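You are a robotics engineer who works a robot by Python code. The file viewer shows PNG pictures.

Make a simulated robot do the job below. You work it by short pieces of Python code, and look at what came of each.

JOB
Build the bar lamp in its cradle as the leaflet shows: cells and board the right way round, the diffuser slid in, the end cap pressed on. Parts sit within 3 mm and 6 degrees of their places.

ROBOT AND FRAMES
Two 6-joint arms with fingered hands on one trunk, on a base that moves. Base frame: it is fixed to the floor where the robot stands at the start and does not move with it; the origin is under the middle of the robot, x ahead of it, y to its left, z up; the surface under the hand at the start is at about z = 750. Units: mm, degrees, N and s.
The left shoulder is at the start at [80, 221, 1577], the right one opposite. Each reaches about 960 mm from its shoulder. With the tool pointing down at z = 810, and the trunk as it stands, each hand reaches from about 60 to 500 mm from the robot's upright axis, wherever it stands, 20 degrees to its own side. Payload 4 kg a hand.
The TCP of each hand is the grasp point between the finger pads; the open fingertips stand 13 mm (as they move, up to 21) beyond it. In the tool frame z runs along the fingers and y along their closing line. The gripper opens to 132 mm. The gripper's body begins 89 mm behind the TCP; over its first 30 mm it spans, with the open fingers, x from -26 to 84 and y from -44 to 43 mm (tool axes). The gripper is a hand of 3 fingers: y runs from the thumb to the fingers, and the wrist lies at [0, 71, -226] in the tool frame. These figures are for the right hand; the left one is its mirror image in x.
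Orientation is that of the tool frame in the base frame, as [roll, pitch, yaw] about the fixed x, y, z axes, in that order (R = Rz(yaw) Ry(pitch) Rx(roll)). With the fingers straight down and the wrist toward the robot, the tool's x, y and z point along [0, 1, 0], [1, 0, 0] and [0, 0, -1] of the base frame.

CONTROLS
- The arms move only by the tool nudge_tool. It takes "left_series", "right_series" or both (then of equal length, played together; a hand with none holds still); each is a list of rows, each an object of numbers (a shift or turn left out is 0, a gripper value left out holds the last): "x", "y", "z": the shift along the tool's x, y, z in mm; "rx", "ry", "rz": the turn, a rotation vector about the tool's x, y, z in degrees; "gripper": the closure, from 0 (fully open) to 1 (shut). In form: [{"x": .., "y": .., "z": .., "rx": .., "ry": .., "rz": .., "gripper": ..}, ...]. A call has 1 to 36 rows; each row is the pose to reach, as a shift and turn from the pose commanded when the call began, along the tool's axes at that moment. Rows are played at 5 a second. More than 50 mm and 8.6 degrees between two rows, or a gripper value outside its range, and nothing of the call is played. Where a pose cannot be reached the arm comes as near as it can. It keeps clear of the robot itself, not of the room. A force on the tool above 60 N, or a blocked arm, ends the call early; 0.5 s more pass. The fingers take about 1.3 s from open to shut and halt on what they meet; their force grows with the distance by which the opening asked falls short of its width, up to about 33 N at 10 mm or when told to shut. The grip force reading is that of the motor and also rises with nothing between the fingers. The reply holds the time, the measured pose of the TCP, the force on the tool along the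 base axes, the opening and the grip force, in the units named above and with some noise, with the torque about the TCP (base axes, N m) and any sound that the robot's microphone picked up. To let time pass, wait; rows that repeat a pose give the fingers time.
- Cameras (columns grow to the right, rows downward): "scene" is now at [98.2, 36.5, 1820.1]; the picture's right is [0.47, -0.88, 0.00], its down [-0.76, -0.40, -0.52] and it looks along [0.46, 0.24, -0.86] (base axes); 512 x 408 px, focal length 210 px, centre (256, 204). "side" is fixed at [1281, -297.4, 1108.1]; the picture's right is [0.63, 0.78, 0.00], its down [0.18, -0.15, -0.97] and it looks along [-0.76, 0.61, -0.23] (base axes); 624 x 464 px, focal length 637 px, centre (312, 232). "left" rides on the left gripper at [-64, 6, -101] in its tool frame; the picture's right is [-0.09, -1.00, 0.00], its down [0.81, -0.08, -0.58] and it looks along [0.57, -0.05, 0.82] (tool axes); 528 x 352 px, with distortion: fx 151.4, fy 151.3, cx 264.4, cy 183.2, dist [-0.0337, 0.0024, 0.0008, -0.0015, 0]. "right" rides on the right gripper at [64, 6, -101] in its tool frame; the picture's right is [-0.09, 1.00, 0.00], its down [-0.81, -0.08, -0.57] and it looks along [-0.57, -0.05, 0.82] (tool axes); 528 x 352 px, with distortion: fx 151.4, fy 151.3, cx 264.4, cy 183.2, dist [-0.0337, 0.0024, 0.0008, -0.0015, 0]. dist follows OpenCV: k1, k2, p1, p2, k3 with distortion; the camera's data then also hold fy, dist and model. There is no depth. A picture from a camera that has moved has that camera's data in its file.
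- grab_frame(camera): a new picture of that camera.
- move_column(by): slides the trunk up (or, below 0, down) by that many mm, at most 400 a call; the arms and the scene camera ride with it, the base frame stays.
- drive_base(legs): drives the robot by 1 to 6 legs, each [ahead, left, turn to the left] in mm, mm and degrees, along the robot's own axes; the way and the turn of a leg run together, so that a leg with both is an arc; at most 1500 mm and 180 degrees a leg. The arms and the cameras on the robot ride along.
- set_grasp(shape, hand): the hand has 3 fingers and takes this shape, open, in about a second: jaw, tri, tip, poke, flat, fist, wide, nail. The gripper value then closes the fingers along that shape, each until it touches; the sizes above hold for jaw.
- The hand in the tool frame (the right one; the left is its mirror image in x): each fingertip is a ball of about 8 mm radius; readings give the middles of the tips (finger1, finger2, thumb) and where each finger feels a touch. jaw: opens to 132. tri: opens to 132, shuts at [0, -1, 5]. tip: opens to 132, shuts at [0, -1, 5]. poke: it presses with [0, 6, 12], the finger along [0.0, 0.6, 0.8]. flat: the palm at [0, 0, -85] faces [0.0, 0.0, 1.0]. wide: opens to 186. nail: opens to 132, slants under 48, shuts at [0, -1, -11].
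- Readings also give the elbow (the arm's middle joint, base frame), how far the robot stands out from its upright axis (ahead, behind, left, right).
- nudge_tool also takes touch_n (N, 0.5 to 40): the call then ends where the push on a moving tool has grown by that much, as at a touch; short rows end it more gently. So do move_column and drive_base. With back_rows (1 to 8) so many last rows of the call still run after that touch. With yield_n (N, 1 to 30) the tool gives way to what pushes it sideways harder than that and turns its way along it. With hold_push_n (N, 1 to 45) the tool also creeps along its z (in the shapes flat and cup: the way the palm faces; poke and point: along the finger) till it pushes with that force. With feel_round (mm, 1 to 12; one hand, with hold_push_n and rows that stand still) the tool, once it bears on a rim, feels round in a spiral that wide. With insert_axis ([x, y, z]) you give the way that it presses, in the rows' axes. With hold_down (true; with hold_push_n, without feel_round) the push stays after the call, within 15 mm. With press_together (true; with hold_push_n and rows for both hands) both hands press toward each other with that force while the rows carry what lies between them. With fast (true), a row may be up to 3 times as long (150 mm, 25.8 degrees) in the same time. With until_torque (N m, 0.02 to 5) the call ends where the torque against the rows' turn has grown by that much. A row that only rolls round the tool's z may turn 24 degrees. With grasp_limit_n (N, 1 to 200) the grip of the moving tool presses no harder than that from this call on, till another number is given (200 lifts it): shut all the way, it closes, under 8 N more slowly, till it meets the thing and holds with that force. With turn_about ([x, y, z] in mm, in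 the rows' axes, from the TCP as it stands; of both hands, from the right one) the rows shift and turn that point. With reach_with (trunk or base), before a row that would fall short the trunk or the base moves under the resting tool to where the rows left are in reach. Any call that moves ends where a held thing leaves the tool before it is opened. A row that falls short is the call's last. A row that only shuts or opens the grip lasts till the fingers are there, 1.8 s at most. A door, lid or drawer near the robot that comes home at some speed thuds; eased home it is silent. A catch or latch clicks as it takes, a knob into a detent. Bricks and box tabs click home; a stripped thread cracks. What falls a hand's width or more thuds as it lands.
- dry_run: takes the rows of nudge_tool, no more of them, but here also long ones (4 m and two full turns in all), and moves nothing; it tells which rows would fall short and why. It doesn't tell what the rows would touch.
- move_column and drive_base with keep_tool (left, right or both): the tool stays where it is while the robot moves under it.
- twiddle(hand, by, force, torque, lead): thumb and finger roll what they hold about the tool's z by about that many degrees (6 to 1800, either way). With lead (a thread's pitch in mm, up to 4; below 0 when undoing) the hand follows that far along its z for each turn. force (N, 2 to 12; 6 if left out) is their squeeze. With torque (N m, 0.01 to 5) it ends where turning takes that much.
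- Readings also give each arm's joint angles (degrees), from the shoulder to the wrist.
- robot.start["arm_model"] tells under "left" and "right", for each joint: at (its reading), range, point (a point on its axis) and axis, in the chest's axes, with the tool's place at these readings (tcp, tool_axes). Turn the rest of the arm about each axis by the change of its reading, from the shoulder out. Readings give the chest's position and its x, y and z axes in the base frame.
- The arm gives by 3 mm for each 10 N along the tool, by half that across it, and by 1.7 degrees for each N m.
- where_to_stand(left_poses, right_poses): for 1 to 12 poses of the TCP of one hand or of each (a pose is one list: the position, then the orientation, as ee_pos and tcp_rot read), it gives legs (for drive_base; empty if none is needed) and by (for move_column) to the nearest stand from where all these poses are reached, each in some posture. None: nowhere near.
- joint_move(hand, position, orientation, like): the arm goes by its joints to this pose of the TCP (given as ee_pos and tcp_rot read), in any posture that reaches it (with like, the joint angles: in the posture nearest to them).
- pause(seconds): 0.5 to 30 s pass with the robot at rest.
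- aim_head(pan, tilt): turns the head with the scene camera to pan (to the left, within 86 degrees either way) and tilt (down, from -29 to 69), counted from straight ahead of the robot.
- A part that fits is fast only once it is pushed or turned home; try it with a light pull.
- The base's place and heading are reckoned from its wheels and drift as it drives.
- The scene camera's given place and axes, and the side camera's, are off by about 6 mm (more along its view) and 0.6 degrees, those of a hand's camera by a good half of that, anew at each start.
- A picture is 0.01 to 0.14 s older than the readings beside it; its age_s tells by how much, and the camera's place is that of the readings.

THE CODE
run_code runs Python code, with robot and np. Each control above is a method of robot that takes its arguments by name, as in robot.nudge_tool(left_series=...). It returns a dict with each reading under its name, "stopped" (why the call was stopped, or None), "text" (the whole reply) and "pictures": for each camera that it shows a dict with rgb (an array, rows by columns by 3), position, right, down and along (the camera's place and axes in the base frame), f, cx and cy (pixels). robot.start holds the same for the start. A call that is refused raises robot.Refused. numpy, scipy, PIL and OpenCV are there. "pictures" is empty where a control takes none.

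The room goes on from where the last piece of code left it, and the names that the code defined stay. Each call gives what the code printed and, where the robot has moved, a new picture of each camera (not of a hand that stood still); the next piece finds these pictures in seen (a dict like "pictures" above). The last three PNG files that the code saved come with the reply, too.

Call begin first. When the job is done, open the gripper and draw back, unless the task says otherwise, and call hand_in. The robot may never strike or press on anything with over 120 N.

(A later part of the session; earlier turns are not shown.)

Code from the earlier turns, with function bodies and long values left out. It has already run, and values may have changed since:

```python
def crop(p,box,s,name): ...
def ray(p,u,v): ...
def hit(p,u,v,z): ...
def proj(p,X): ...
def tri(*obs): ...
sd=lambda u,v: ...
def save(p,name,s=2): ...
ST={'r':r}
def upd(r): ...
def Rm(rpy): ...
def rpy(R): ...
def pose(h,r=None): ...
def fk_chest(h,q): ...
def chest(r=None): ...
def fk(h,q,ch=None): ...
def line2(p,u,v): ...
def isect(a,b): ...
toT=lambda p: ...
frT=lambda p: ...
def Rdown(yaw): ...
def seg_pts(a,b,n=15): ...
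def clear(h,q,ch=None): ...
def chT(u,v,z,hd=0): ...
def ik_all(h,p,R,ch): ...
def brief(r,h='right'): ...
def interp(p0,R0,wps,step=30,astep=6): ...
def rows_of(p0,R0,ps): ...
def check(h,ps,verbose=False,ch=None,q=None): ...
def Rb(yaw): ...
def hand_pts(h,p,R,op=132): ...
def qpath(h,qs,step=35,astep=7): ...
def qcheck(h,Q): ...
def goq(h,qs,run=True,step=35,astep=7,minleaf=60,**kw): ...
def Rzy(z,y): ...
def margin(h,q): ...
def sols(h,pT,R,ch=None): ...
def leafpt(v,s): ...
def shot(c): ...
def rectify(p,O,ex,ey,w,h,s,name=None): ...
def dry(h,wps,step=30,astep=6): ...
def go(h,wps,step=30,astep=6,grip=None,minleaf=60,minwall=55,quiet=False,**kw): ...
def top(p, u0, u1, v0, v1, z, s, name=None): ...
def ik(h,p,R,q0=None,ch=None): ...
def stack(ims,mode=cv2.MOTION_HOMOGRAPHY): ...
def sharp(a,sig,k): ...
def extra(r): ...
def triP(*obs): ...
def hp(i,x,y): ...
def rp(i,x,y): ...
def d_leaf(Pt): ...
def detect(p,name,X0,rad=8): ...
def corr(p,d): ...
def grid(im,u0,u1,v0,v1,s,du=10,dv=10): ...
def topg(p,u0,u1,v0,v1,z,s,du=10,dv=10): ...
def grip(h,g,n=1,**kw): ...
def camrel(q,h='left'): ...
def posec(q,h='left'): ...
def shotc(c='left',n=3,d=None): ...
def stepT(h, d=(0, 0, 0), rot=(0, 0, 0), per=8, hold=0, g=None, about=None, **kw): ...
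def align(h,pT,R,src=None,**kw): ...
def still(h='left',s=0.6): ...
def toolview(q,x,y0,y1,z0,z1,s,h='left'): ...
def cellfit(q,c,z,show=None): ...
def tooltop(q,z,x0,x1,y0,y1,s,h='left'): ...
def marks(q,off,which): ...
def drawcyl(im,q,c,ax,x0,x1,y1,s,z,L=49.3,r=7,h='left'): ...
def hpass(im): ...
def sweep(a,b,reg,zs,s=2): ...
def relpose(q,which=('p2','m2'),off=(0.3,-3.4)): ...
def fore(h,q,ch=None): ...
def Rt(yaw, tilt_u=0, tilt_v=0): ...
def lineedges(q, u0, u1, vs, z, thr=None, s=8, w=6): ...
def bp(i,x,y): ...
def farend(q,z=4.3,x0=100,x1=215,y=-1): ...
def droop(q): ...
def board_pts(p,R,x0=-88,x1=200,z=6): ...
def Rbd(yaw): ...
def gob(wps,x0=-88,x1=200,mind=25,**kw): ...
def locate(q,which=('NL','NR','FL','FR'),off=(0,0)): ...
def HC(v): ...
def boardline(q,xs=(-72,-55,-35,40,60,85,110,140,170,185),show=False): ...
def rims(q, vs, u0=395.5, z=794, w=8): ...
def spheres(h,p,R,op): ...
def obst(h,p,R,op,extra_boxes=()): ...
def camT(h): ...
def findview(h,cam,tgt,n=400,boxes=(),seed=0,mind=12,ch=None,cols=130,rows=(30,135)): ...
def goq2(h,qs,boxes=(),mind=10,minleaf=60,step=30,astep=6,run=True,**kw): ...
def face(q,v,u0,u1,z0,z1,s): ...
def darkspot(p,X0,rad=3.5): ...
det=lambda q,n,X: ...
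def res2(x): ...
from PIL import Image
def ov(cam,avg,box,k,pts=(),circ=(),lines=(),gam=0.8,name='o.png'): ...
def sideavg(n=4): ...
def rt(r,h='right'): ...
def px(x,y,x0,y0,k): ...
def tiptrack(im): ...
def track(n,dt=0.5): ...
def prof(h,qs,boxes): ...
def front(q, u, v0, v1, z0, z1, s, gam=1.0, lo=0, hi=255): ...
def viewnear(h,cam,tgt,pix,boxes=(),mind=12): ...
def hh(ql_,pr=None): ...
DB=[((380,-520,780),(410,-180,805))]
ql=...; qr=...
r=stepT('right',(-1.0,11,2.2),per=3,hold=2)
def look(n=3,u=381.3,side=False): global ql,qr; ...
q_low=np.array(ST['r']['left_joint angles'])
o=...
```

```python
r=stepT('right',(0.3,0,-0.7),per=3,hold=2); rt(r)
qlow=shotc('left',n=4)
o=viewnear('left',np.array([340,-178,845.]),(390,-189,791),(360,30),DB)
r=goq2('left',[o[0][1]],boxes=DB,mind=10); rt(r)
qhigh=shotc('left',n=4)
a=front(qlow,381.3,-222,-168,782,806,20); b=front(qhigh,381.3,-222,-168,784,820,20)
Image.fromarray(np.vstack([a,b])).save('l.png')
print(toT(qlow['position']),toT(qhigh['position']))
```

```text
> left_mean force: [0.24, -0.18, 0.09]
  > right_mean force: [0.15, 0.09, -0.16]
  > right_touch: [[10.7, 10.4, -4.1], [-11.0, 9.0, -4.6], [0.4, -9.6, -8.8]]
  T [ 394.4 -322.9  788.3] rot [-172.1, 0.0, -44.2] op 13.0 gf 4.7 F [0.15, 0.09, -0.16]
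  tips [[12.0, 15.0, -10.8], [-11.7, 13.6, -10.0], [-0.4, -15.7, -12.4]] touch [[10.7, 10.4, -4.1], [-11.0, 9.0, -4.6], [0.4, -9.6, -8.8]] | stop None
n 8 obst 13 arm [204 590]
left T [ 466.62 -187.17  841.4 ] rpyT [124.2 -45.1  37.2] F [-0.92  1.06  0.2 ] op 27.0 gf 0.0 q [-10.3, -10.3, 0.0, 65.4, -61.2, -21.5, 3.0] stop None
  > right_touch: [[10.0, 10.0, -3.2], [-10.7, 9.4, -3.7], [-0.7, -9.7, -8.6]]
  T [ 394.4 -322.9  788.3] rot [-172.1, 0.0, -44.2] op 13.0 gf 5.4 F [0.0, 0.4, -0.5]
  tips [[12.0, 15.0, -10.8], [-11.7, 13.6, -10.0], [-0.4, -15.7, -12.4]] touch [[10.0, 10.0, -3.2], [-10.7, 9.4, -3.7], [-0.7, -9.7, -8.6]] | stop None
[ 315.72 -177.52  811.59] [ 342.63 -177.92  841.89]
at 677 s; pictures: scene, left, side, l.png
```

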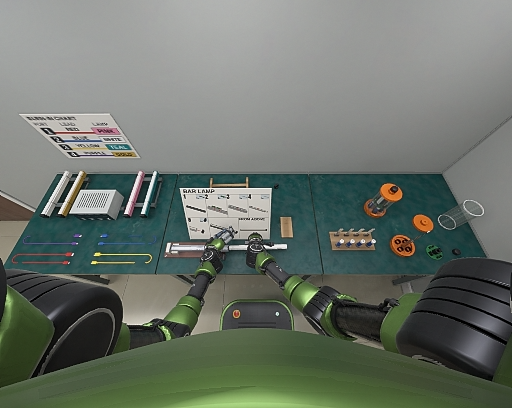

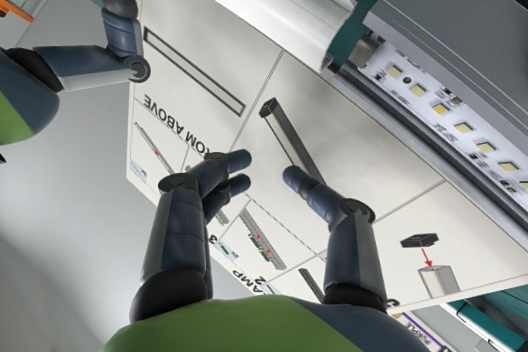

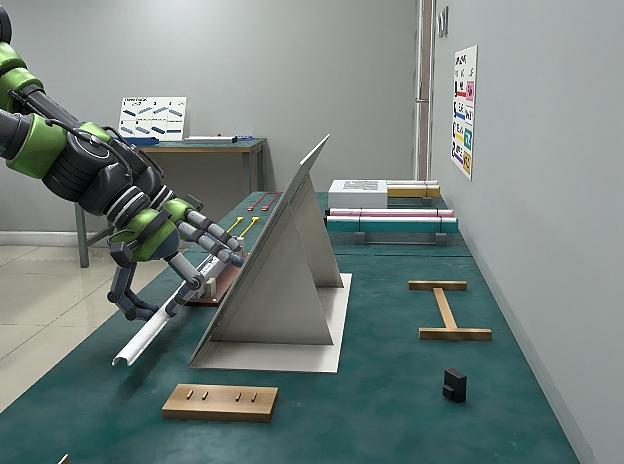

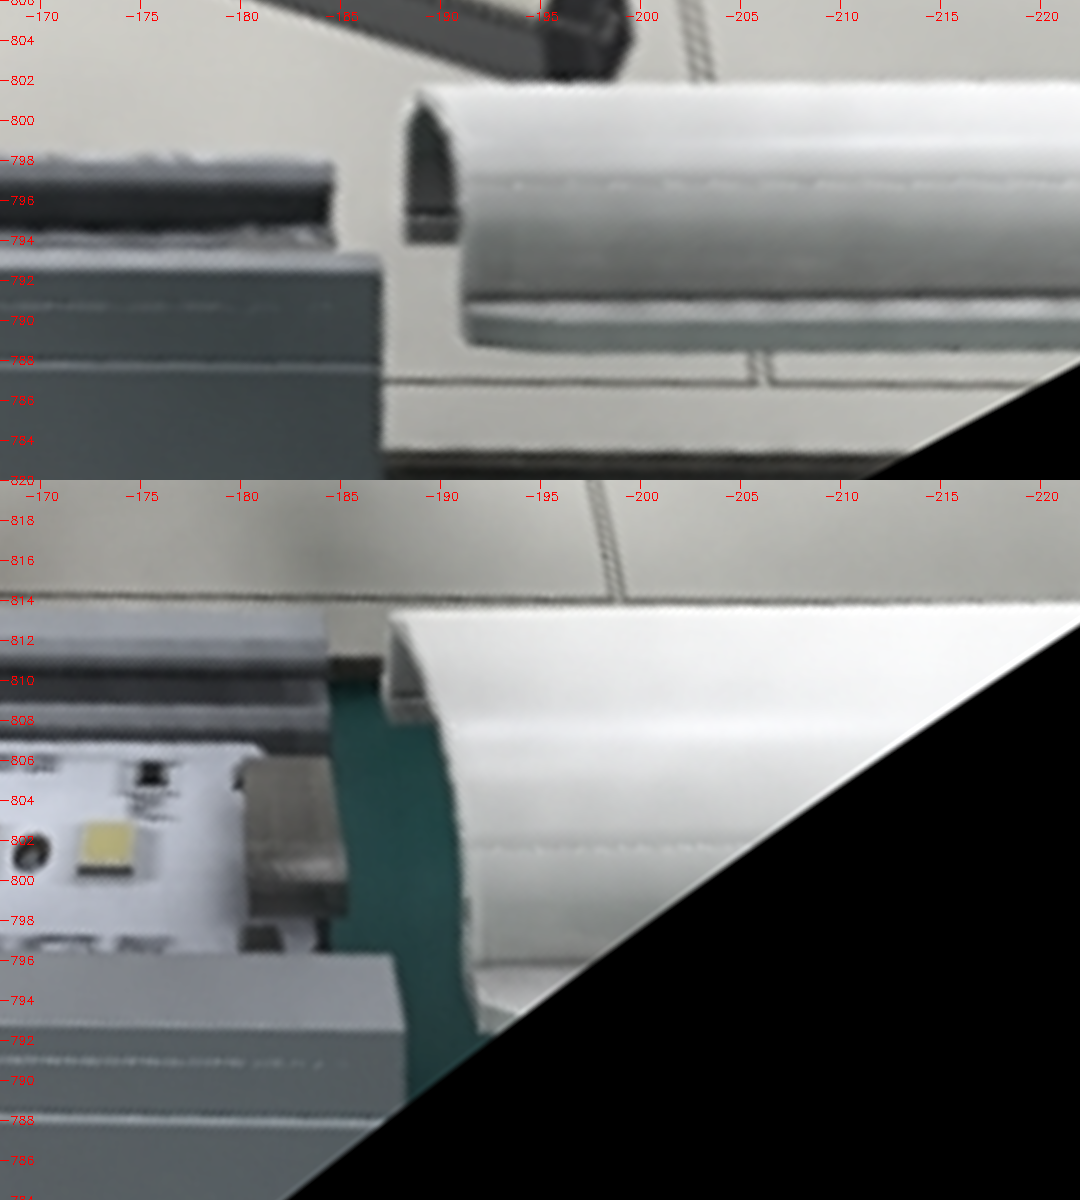

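```python
r=goq2('left',[q_low],boxes=DB,mind=10)
r=stepT('right',(-0.7,2.0,0.9),per=3,hold=2); rt(r)
def look(n=3,u=381.3,v0=-222,v1=-168):
    global ql,qr
    ql=shotc('left',n=n)
    a=front(ql,u,v0,v1,782,806,20,gam=1.0); 
    qr=shotc('right',n=n)
    b=np.array(topg(qr,372,418,-262,-134,791,9))
    Image.fromarray(np.vstack([a,b[:, :a.shape[1]]])).save('l.png')
    print('camL',np.round(toT(ql['position']),1),'camR',np.round(toT(qr['position']),1))
look()
```

```text
n 8 obst 13 arm [207 599]
left T [ 435.22 -180.38  856.1 ] rpyT [ 99.1 -57.8  60.7] F [-0.42 -0.   -0.1 ] op 27.0 gf 0.1 q [-16.4, -9.6, 0.0, 49.5, -125.2, -36.1, 77.5] stop None
  > right_touch: [[10.1, 10.4, -4.4], [-11.1, 9.7, -4.3], [-0.2, -10.9, -8.8]]
  > left_mean force: [-0.43, 0.24, -0.26]
  > right_mean force: [-0.22, 0.3, 0.0]
  > right_touch: [[9.4, 10.1, -4.0], [-11.1, 9.2, -4.4], [-0.2, -10.1, -8.8]]
  T [ 393.9 -321.5  788.5] rot [-172.1, -0.1, -44.2] op 13.0 gf 4.4 F [-0.22, 0.3, 0.0]
  tips [[12.0, 15.0, -10.8], [-11.7, 13.6, -10.0], [-0.4, -15.7, -12.4]] touch [[9.4, 10.1, -4.0], [-11.1, 9.2, -4.4], [-0.2, -10.1, -8.8]] | stop None
camL [ 318.7 -177.2  814.2] camR [ 375.4 -386.1  891.9]
at 681 s; pictures: scene, left, side, l.png
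```

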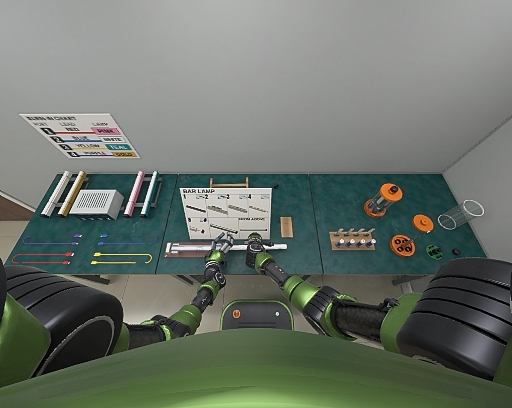

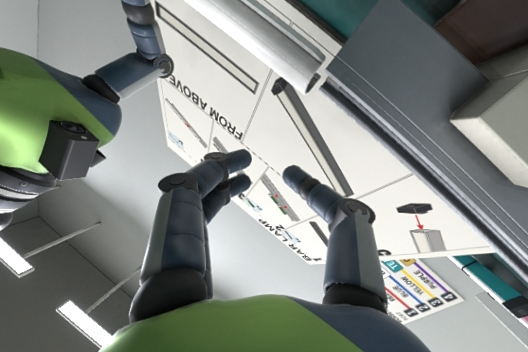

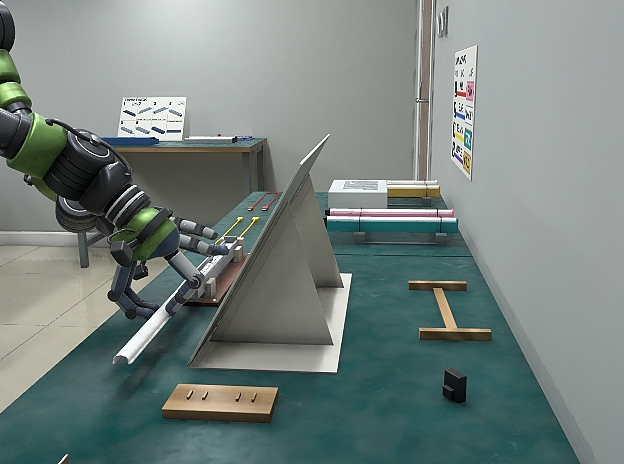

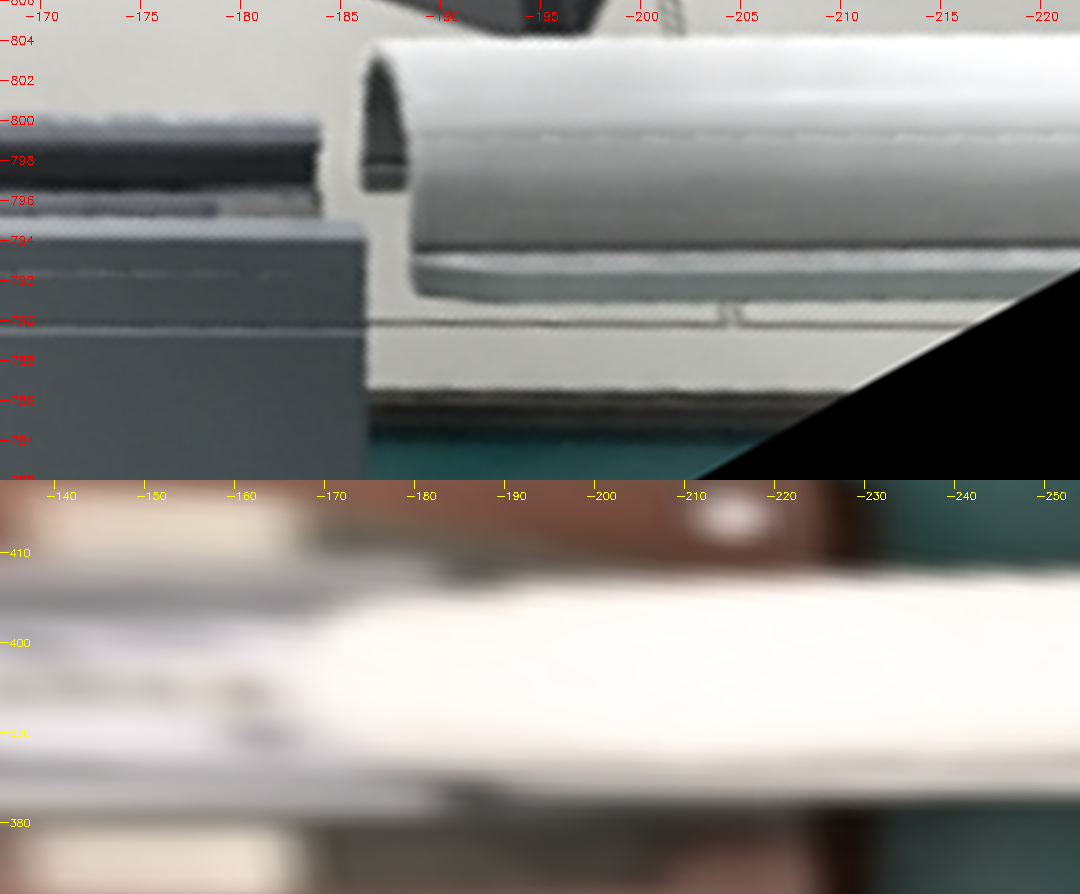

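```python
r=stepT('right',(0,8,0),per=1.0,hold=2,touch_n=2.0); rt(r)
look()
```

```text
> left_mean force: [0.15, 0.16, 0.07]
  > right_mean force: [0.0, -0.19, 0.36]
  > right_touch: [[9.3, 10.2, -3.9], [-12.3, 9.5, -4.9], [0.2, -10.4, -9.7]]
  T [ 393.9 -311.3  791. ] rot [-172.1, 0.0, -44.2] op 12.4 gf 5.1 F [0.0, -0.19, 0.36]
  tips [[12.3, 15.1, -9.6], [-11.7, 13.6, -10.0], [-0.4, -15.7, -12.4]] touch [[9.3, 10.2, -3.9], [-12.3, 9.5, -4.9], [0.2, -10.4, -9.7]] | stop None
camL [ 318.7 -177.2  814.1] camR [ 375.  -376.5  892.4]
at 684 s; pictures: scene, right, side, l.png
```

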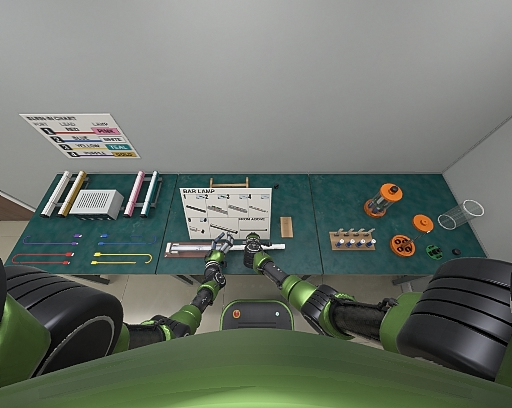

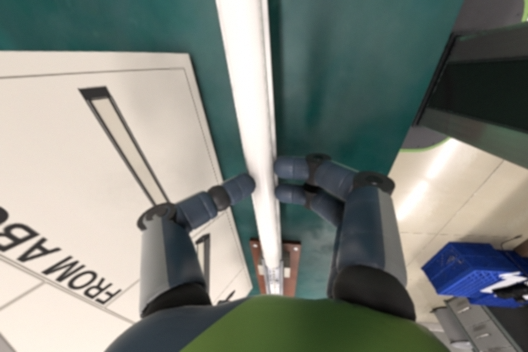

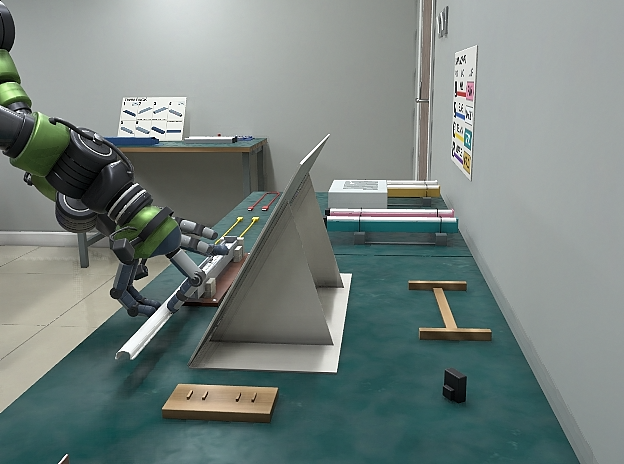

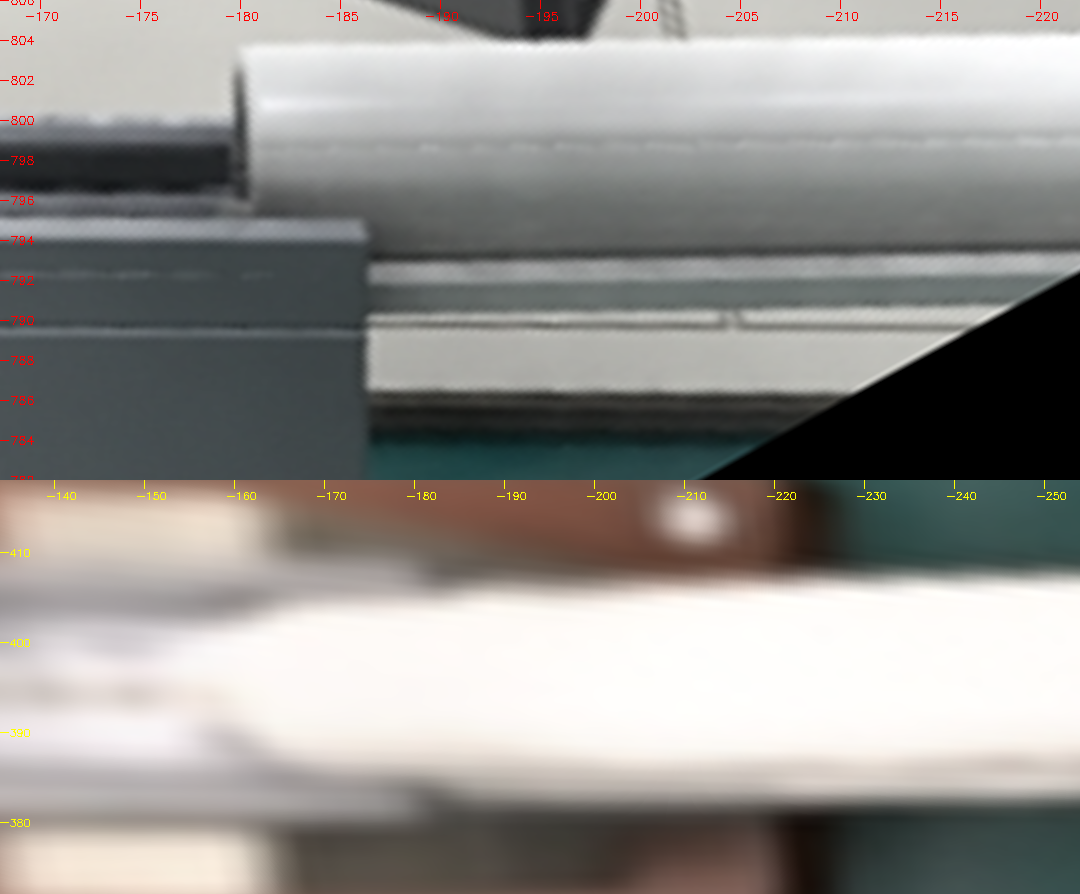

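```python
r=stepT('right',(-0.6,20,-1.1),per=2.0,hold=2,touch_n=2.5); rt(r)
look(v0=-212,v1=-158)
```

```text
> left_mean force: [-0.22, 0.15, -0.2]
  > right_mean force: [-0.04, 0.12, 0.53]
  > right_touch: [[12.2, 9.5, -2.9], [-10.8, 8.9, -4.0], [-0.5, -10.1, -8.9]]
  T [ 391.9 -291.8  787.9] rot [-172.1, 0.0, -44.2] op 12.3 gf 5.0 F [-0.04, 0.12, 0.53]
  tips [[12.3, 15.1, -9.6], [-11.7, 13.6, -10.0], [-0.4, -15.7, -12.4]] touch [[12.2, 9.5, -2.9], [-10.8, 8.9, -4.0], [-0.5, -10.1, -8.9]] | stop None
camL [ 318.6 -177.1  814.1] camR [ 374.2 -357.4  890.7]
at 688 s; pictures: scene, right, side, l.png
```

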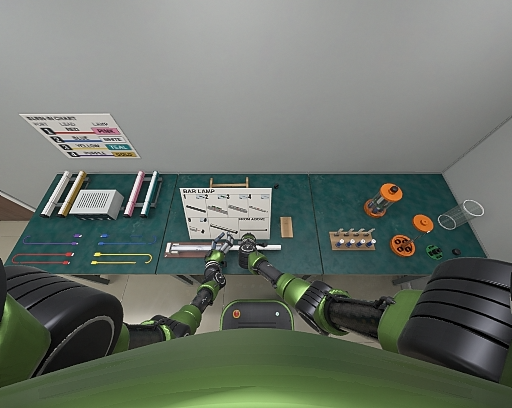

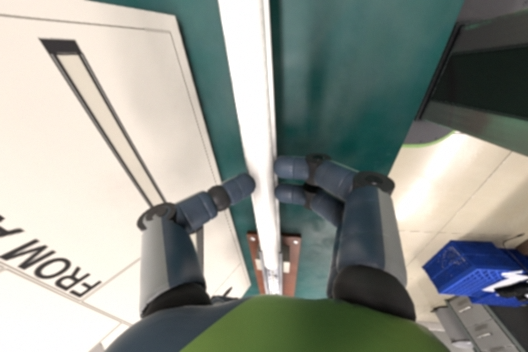

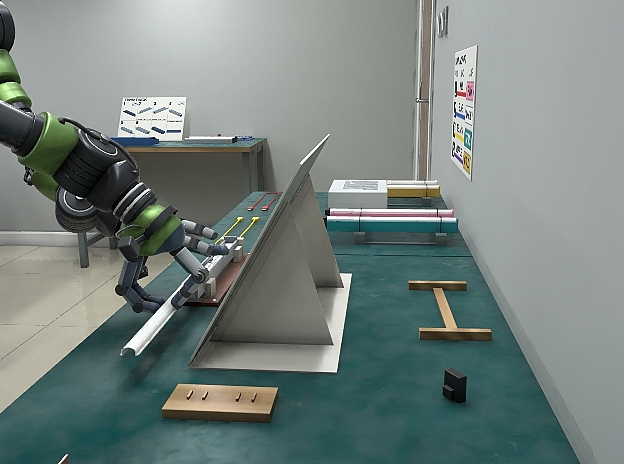

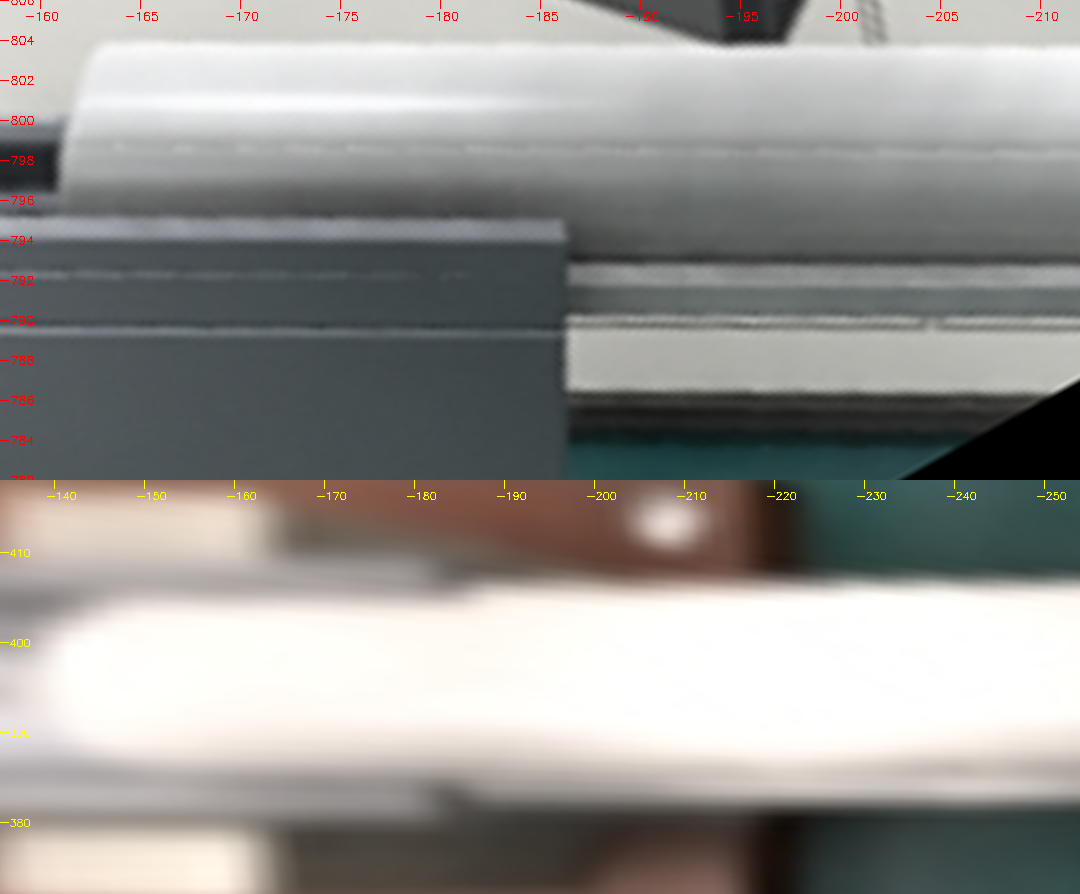

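```python
pr,Rr=pose('right'); prf=(pr+frT([0.7,72,0]),Rr)
print('now',hh(ST['r']['left_joint angles']), 'final', hh(ST['r']['left_joint angles'],prf))
pl,Rl=pose('left')
for d in ([-10,90,10],[-15,110,15],[-20,130,20]):
    qq,e=ik('left',pl+frT(d),Rl); print(d,np.round(qq),round(e,2),round(hh(qq,prf)),round(obst('left',pl+frT(d),Rl,27,DB)),margin('left',qq))
qq,e=ik('right',prf[0],prf[1]); print(np.round(qq),e)
```

```text
now 18.526634686389087 final -36.33882727331068
[-10, 90, 10] [  10.  -13.    0.   56. -164.  -24.  100.] 13.74 24 35 2.842170943040401e-14
[-15, 110, 15] [  13.  -15.    0.   59. -164.  -22.   99.] 25.36 35 40 2.7000623958883807e-12
[-20, 130, 20] [  16.  -16.    0.   62. -164.  -19.   97.] 37.03 47 45 2.842170943040401e-14
[-53.  19.   0.  34. -66. -40. -80.] 4.4620258351491456e-13
at 688 s; pictures: none, as the robot has not moved
```

```python
qpark=np.array([15,-5,0,90,-50,-80,-20.])
qm=np.array([0,-13,0,64,-125,-36,70.])
for qs in ([qm,qpark],[qpark]):
    Q=qpath('left',qs,30,6)
    print([round(hh(q)) for q in Q]); print([round(obst('left',*fk('left',q)[:2],27,DB)) for q in Q]); print(round(hh(Q[-1],prf)))
```

```text
[33, 52, 71, 75, 81, 79, 79, 82, 85, 91, 98, 106, 115, 125, 136, 148, 160, 173, 186, 199]
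[35, 35, 39, 47, 53, 54, 56, 55, 55, 56, 59, 68, 80, 90, 98, 106, 110, 113, 115, 114]
139
[33, 53, 48, 45, 44, 45, 49, 55, 63, 73, 84, 96, 109, 123, 137, 152, 168, 183, 199]
[29, 28, 31, 32, 32, 30, 30, 31, 33, 36, 40, 50, 62, 74, 84, 93, 101, 108, 114]
139
at 688 s; pictures: none, as the robot has not moved
```

```python
r=goq2('left',[qm,qpark],boxes=DB,mind=10)
r=stepT('right',(0.7,66,0),per=3.0,hold=2,touch_n=3); rt(r)
print(r['right_joint angles'])
qr=shotc('right',n=3)
b=np.array(topg(qr,365,425,-260,-40,793,5)); Image.fromarray(b).save('r.png')
```

```text
n 20 obst 35 arm [222 534]
left T [452.41 135.48 969.  ] rpyT [160.6 -46.6  68.5] F [-0.35  0.64  0.2 ] op 27.0 gf 0.1 q [14.7, -4.9, 0.0, 89.9, -50.2, -80.1, -19.9] stop None
  > right_touch: [[12.5, 10.3, -4.7], [-11.1, 8.8, -3.3], [0.7, -10.2, -8.5]]
  > left_mean force: [-0.3, 0.26, -0.21]
  > right_mean force: [0.27, -0.56, 1.04]
  > right_touch: [[13.7, 10.5, -3.7], [-11.3, 9.4, -3.0], [0.3, -9.8, -9.0]]
  T [ 393.1 -225.9  788.4] rot [-172.1, 0.0, -44.2] op 12.4 gf 4.8 F [0.27, -0.56, 1.04]
  tips [[12.3, 15.1, -9.6], [-11.7, 13.6, -10.0], [-0.4, -15.7, -12.4]] touch [[13.7, 10.5, -3.7], [-11.3, 9.4, -3.0], [0.3, -9.8, -9.0]] | stop None
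[-52.8, 16.8, 0.0, 38.5, -63.8, -40.5, -82.6]
at 699 s; pictures: scene, right, left, side, r.png
```

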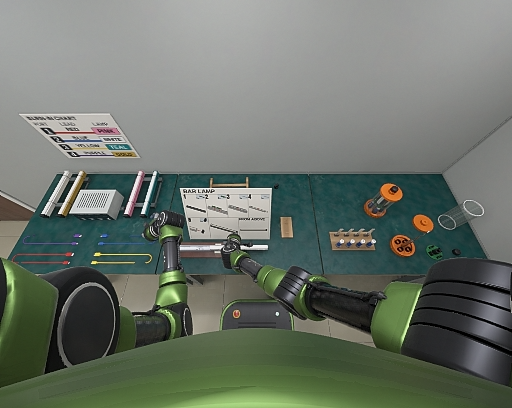

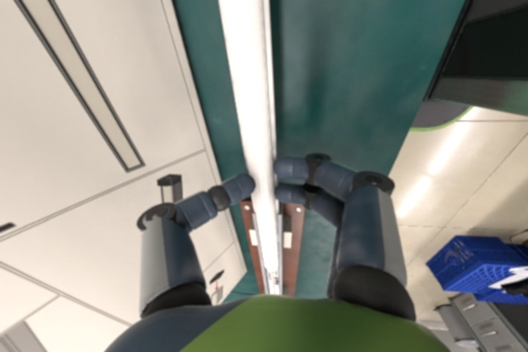

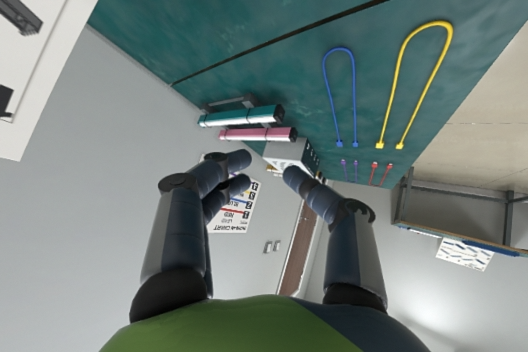

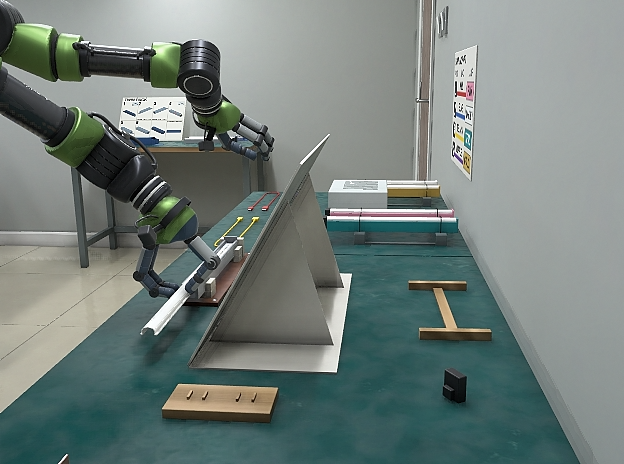

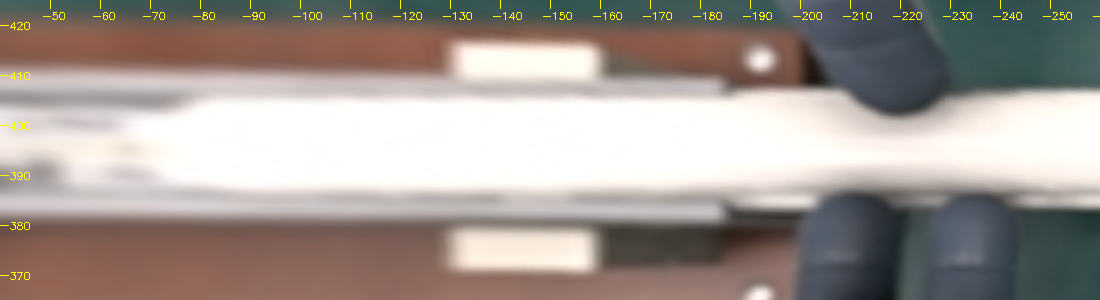

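```python
r=robot.nudge_tool(right_series=[{'gripper':0.86},{'gripper':0.8},{'gripper':0.72}]); upd(r); rt(r)
r=stepT('right',(0,0,35),per=8,hold=1); rt(r)
p,R=pose('right')
r=go('right',[(frT([404,-425,825]),R)],step=30,grip=0.93); rt(r)
qr=shotc('right',n=3)
b=np.array(topg(qr,365,425,-440,-160,792,4)); Image.fromarray(b).save('r.png')
p,R=pose('right'); print([np.round(toT(p+R@np.array(t)),1) for t in r['right_fingertips']])
```

```text
T [ 393.1 -226.1  788.2] rot [-172.1, -0.1, -44.2] op 35.8 gf 0.0 F [0.04, 0.07, 0.19]
  tips [[11.8, 26.0, -10.0], [-12.7, 25.8, -9.5], [0.3, -29.2, -11.4]] touch None | stop None
  T [ 392.9 -226.8  822.8] rot [-172.1, -0.1, -44.2] op 35.9 gf 0.0 F [0.0, 0.3, 0.6]
  tips [[11.8, 26.0, -10.0], [-12.7, 25.8, -9.5], [0.3, -29.2, -11.4]] touch None | stop None
{'err': 0.0, 'leaf': 206, 'wall': 555, 'dq': 7, 'q': [-26.0, -8.0, 0.0, 77.0, -39.0, -29.0, -127.0], 'hleaf': 47, 'hu': 443}
right T [ 403.69 -424.76  825.6 ] rpyT [-172.1    0.1  -89.1] F [ 0.28 -0.85  0.5 ] op 9.4 gf 0.0 q [-25.9, -8.7, 0.0, 77.1, -39.5, -29.1, -127.1] stop None
  T [ 403.7 -424.8  825.6] rot [-172.1, 0.1, -44.1] op 9.4 gf 0.0 F [0.8, -0.4, 0.5]
  tips [[12.8, 13.0, -10.0], [-11.8, 13.0, -10.7], [0.4, -14.4, -11.5]] touch None | stop None
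[array([ 389.5, -437.5,  833.7]), array([ 389.1, -412.9,  834.4]), array([ 416.3, -424.7,  839. ])]
at 704 s; pictures: scene, right, side, r.png
```

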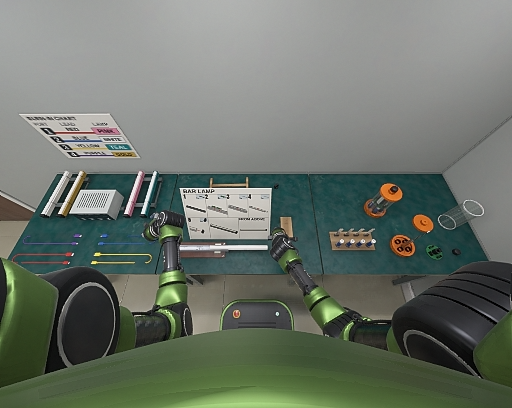

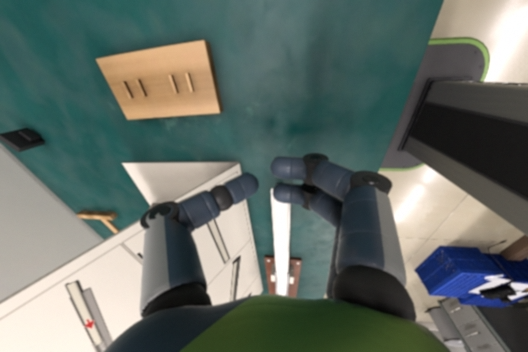

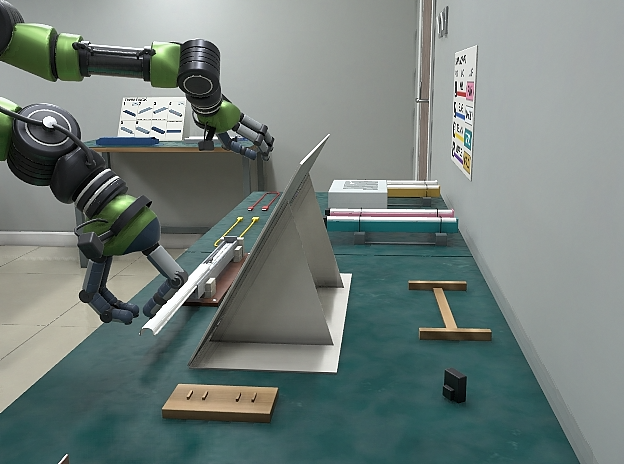

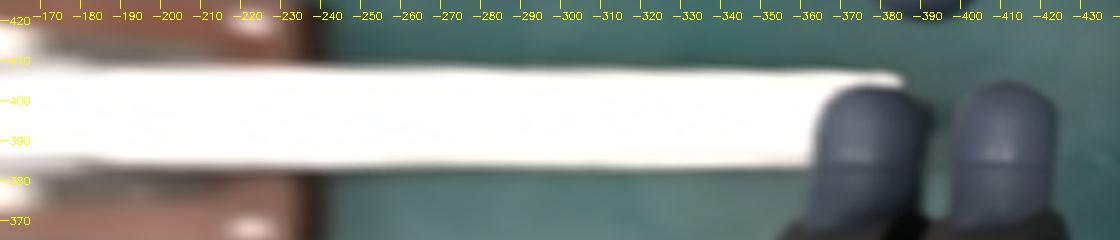

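```python
r=stepT('right',(5.5,10,-37),per=8,hold=1,touch_n=3); rt(r)
r=stepT('right',(0,110,1.5),per=4,hold=1,touch_n=4); rt(r)
p,R=pose('right'); print([np.round(toT(p+R@np.array(t)),1) for t in r['right_fingertips']], r['right_joint angles'])
qr=shotc('right',n=3)
b=np.array(topg(qr,365,425,-330,-60,792,4)); Image.fromarray(b).save('r.png')
sp,avg=sideavg(3)
ov(sp,avg,(120,225,260,345),7)
```

```text
T [ 408.8 -415.6  788.8] rot [-172.1, -0.1, -44.2] op 9.4 gf 0.1 F [-0.1, -0.1, 0.2]
  tips [[12.8, 13.0, -10.0], [-11.8, 13.0, -10.7], [0.4, -14.4, -11.5]] touch None | stop None
  > right_touch: [-, [-17.4, 19.0, -13.5], -]
  > stopped in row 22 (right hand): the force on the tool changed by as much as was asked; the commanded pose now lies on the row's line, as far along as the tool got
  T [ 410.7 -337.9  788.4] rot [-172.1, -0.1, -44.1] op 9.4 gf 0.0 F [2.2, -1.8, -0.5]
  tips [[12.8, 13.0, -10.0], [-12.0, 13.0, -10.4], [0.4, -14.4, -11.5]] touch [None, [-17.4, 19.0, -13.5], None] | stop stopped in row 22 (right hand): the force on the tool changed by as much as was asked; the commanded pose now lies on the row's line, as far along as the tool got
[array([ 396.6, -350.9,  796.5]), array([ 396.2, -326.1,  796.9]), array([ 423.4, -338. ,  801.8])] [-38.9, 2.9, 0.0, 57.7, -57.1, -32.8, -100.3]
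at 712 s; pictures: scene, right, side, r.png, o.png
```

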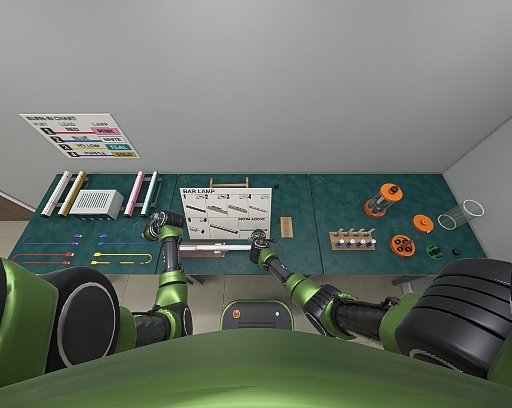

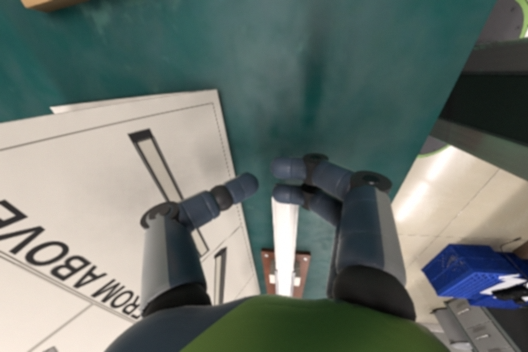

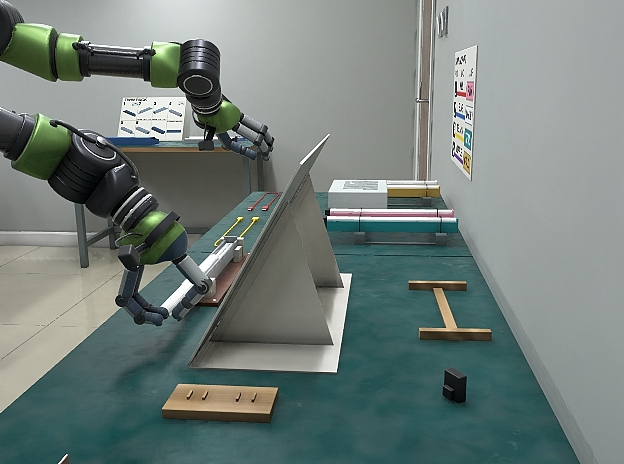

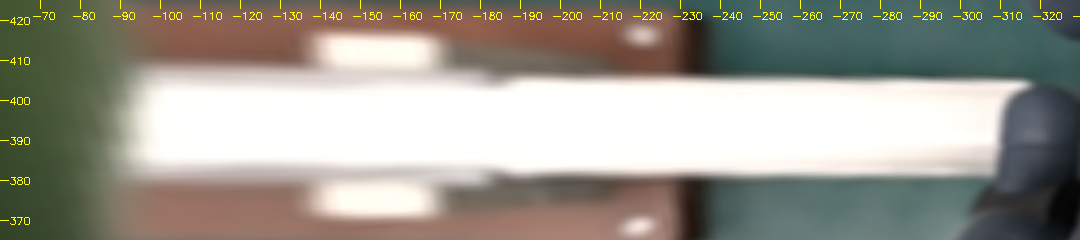

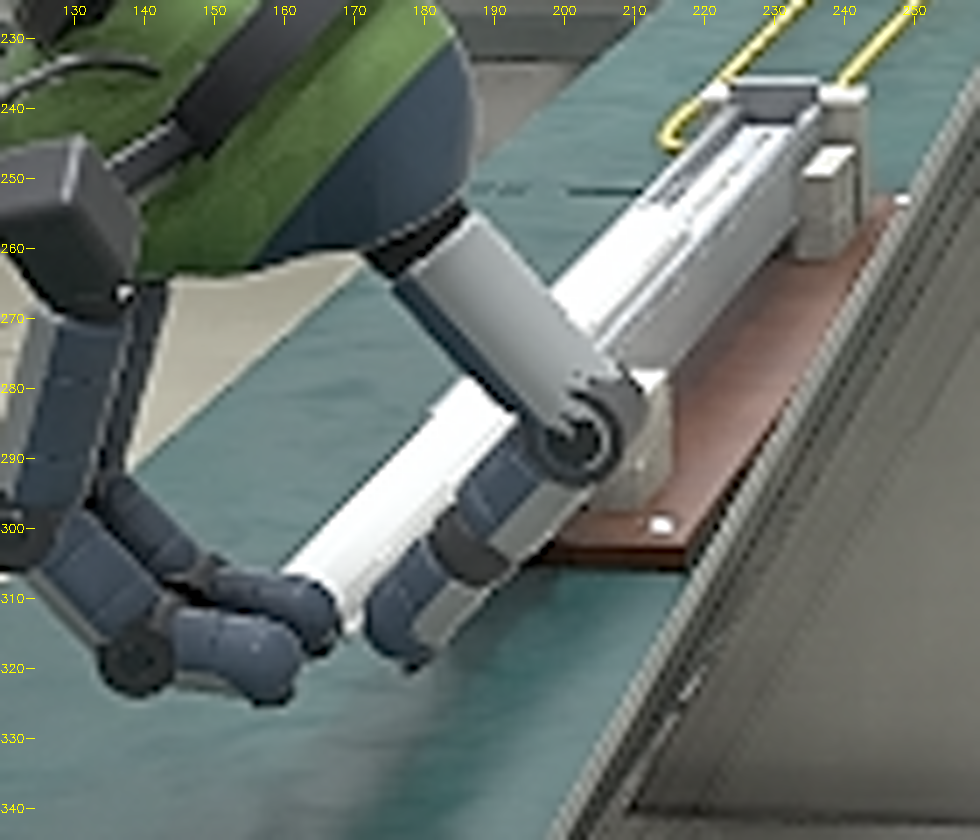

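```python
RH=[((290,-470,750),(490,-290,1050)),((380,-320,780),(410,-20,805))]
c=[]
for cam in ([385,10,875.],[360,5,865.]):
    f=findview('left',np.array(cam),(396,-25,793),n=300,boxes=RH,cols=200,rows=(15,120),seed=2,mind=15)
    for x in f[:4]:
        print(cam,np.round(x[1]),np.round(toT(x[2])),'z',np.round(toT(x[3][:,2]),2),'o',round(x[4]),round(hh(x[1])))
        c.append(x)
print(ST['r']['left_joint angles'])
```

```text
[385, 10, 875.0] [ 20.   1.   0.  64.  24. -75. 112.] [295. -34. 802.] z [-0.49  0.06 -0.87] o 26 198
[385, 10, 875.0] [ 17.   1.   0.  64.  19. -71. 119.] [296. -30. 799.] z [-0.51  0.13 -0.85] o 23 194
[385, 10, 875.0] [ 39.   6.   0.  46.  58. -90.  59.] [329. -69. 798.] z [ 0.   -0.46 -0.89] o 20 185
[385, 10, 875.0] [ 21.   5.   0.  60.  30. -78. 125.] [303. -64. 819.] z [-0.58 -0.17 -0.8 ] o 18 192
[360, 5, 865.0] [   6.   -3.    0.   41. -158.  -60.   21.] [476. -38. 863.] z [ 0.9   0.02 -0.43] o 17 158
[360, 5, 865.0] [  28.   -1.    0.   63. -126.   45.  -10.] [ 414. -104.  841.] z [ 0.13 -0.76 -0.64] o 20 153
[360, 5, 865.0] [  28.    2.    0.   60.   40.  -41. -160.] [442. -84. 838.] z [ 0.26 -0.76 -0.6 ] o 20 177
[360, 5, 865.0] [  29.   12.    0.   44.   43.  -57. -164.] [ 421. -102.  846.] z [ 0.02 -0.9  -0.44] o 22 157
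[14.8, -4.9, 0.0, 89.9, -50.2, -80.2, -20.0]
at 712 s; pictures: none, as the robot has not moved
```

```python
qt=c[4][1]; pt,Rt_=fk('left',qt)[:2]
qa,e=ik('left',pt+frT([-30,10,50]),Rt_,qt); print(np.round(qa),e)
o_=goq2('left',[qa,qt],boxes=RH,run=False)
if o_>10:
    r=goq2('left',[qa,qt],boxes=RH,mind=10)
    ql=shotc('left',n=4)
    Image.fromarray(np.array(topg(ql,370,425,-70,30,791,11))).save('l.png')
```

```text
[  11.  -16.    0.   66. -159.  -48.   19.] 3.194930507084537e-13
n 22 obst 17 arm [205 537]
n 22 obst 17 arm [205 537]
left T [479.56 -36.35 862.2 ] rpyT [-121.7  -35.2  -69.3] F [ 0.49  0.07 -0.8 ] op 27.0 gf 0.1 q [6.2, -2.4, 0.0, 41.0, -157.5, -60.7, 21.5] stop None
at 717 s; pictures: scene, left, side, l.png
```

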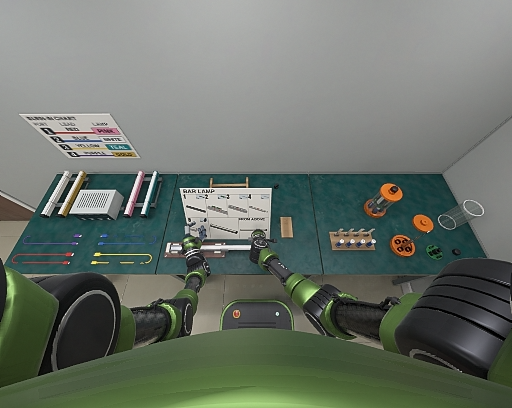

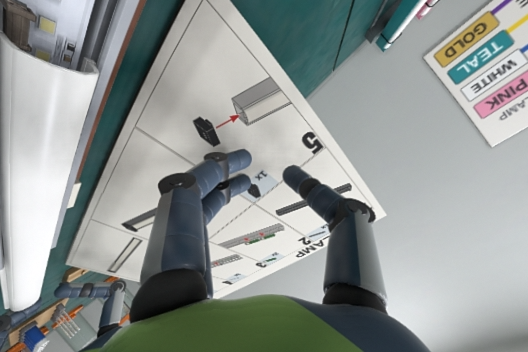

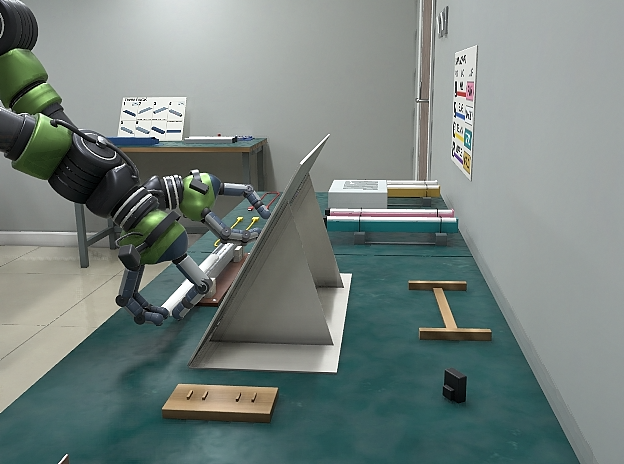

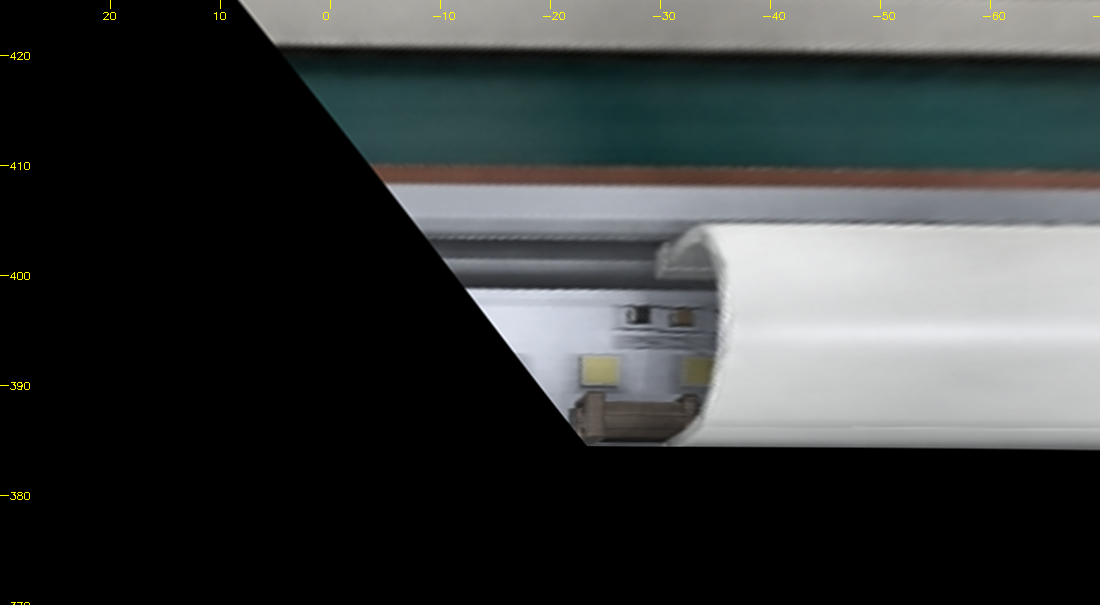

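```python
pl,Rl=pose('left')
r=go('left',[(pl+frT([-22,12,0]),Rl)],step=10,minleaf=60)
ql=shotc('left',n=4)
print(toT(ql['position']))
Image.fromarray(np.array(topg(ql,372,415,-60,10,791,16))).save('l.png')
Image.fromarray(ql['rgb'][0:140,0:160]).resize((1120,980),Image.LANCZOS).save('l2.png')
```

```text
{'err': 0.0, 'leaf': 208, 'wall': 601, 'dq': 2, 'q': [11.0, -5.0, 0.0, 43.0, -163.0, -60.0, 25.0], 'hleaf': 25, 'hu': 499}
left T [457.14 -24.82 860.6 ] rpyT [-121.8  -35.1  -69.3] F [0.07 0.35 0.9 ] op 27.0 gf 0.1 q [10.7, -5.8, 0.0, 44.7, -162.5, -59.3, 24.5] stop None
[340.87  18.32 862.69]
at 719 s; pictures: scene, left, side, l.png, l2.png
```

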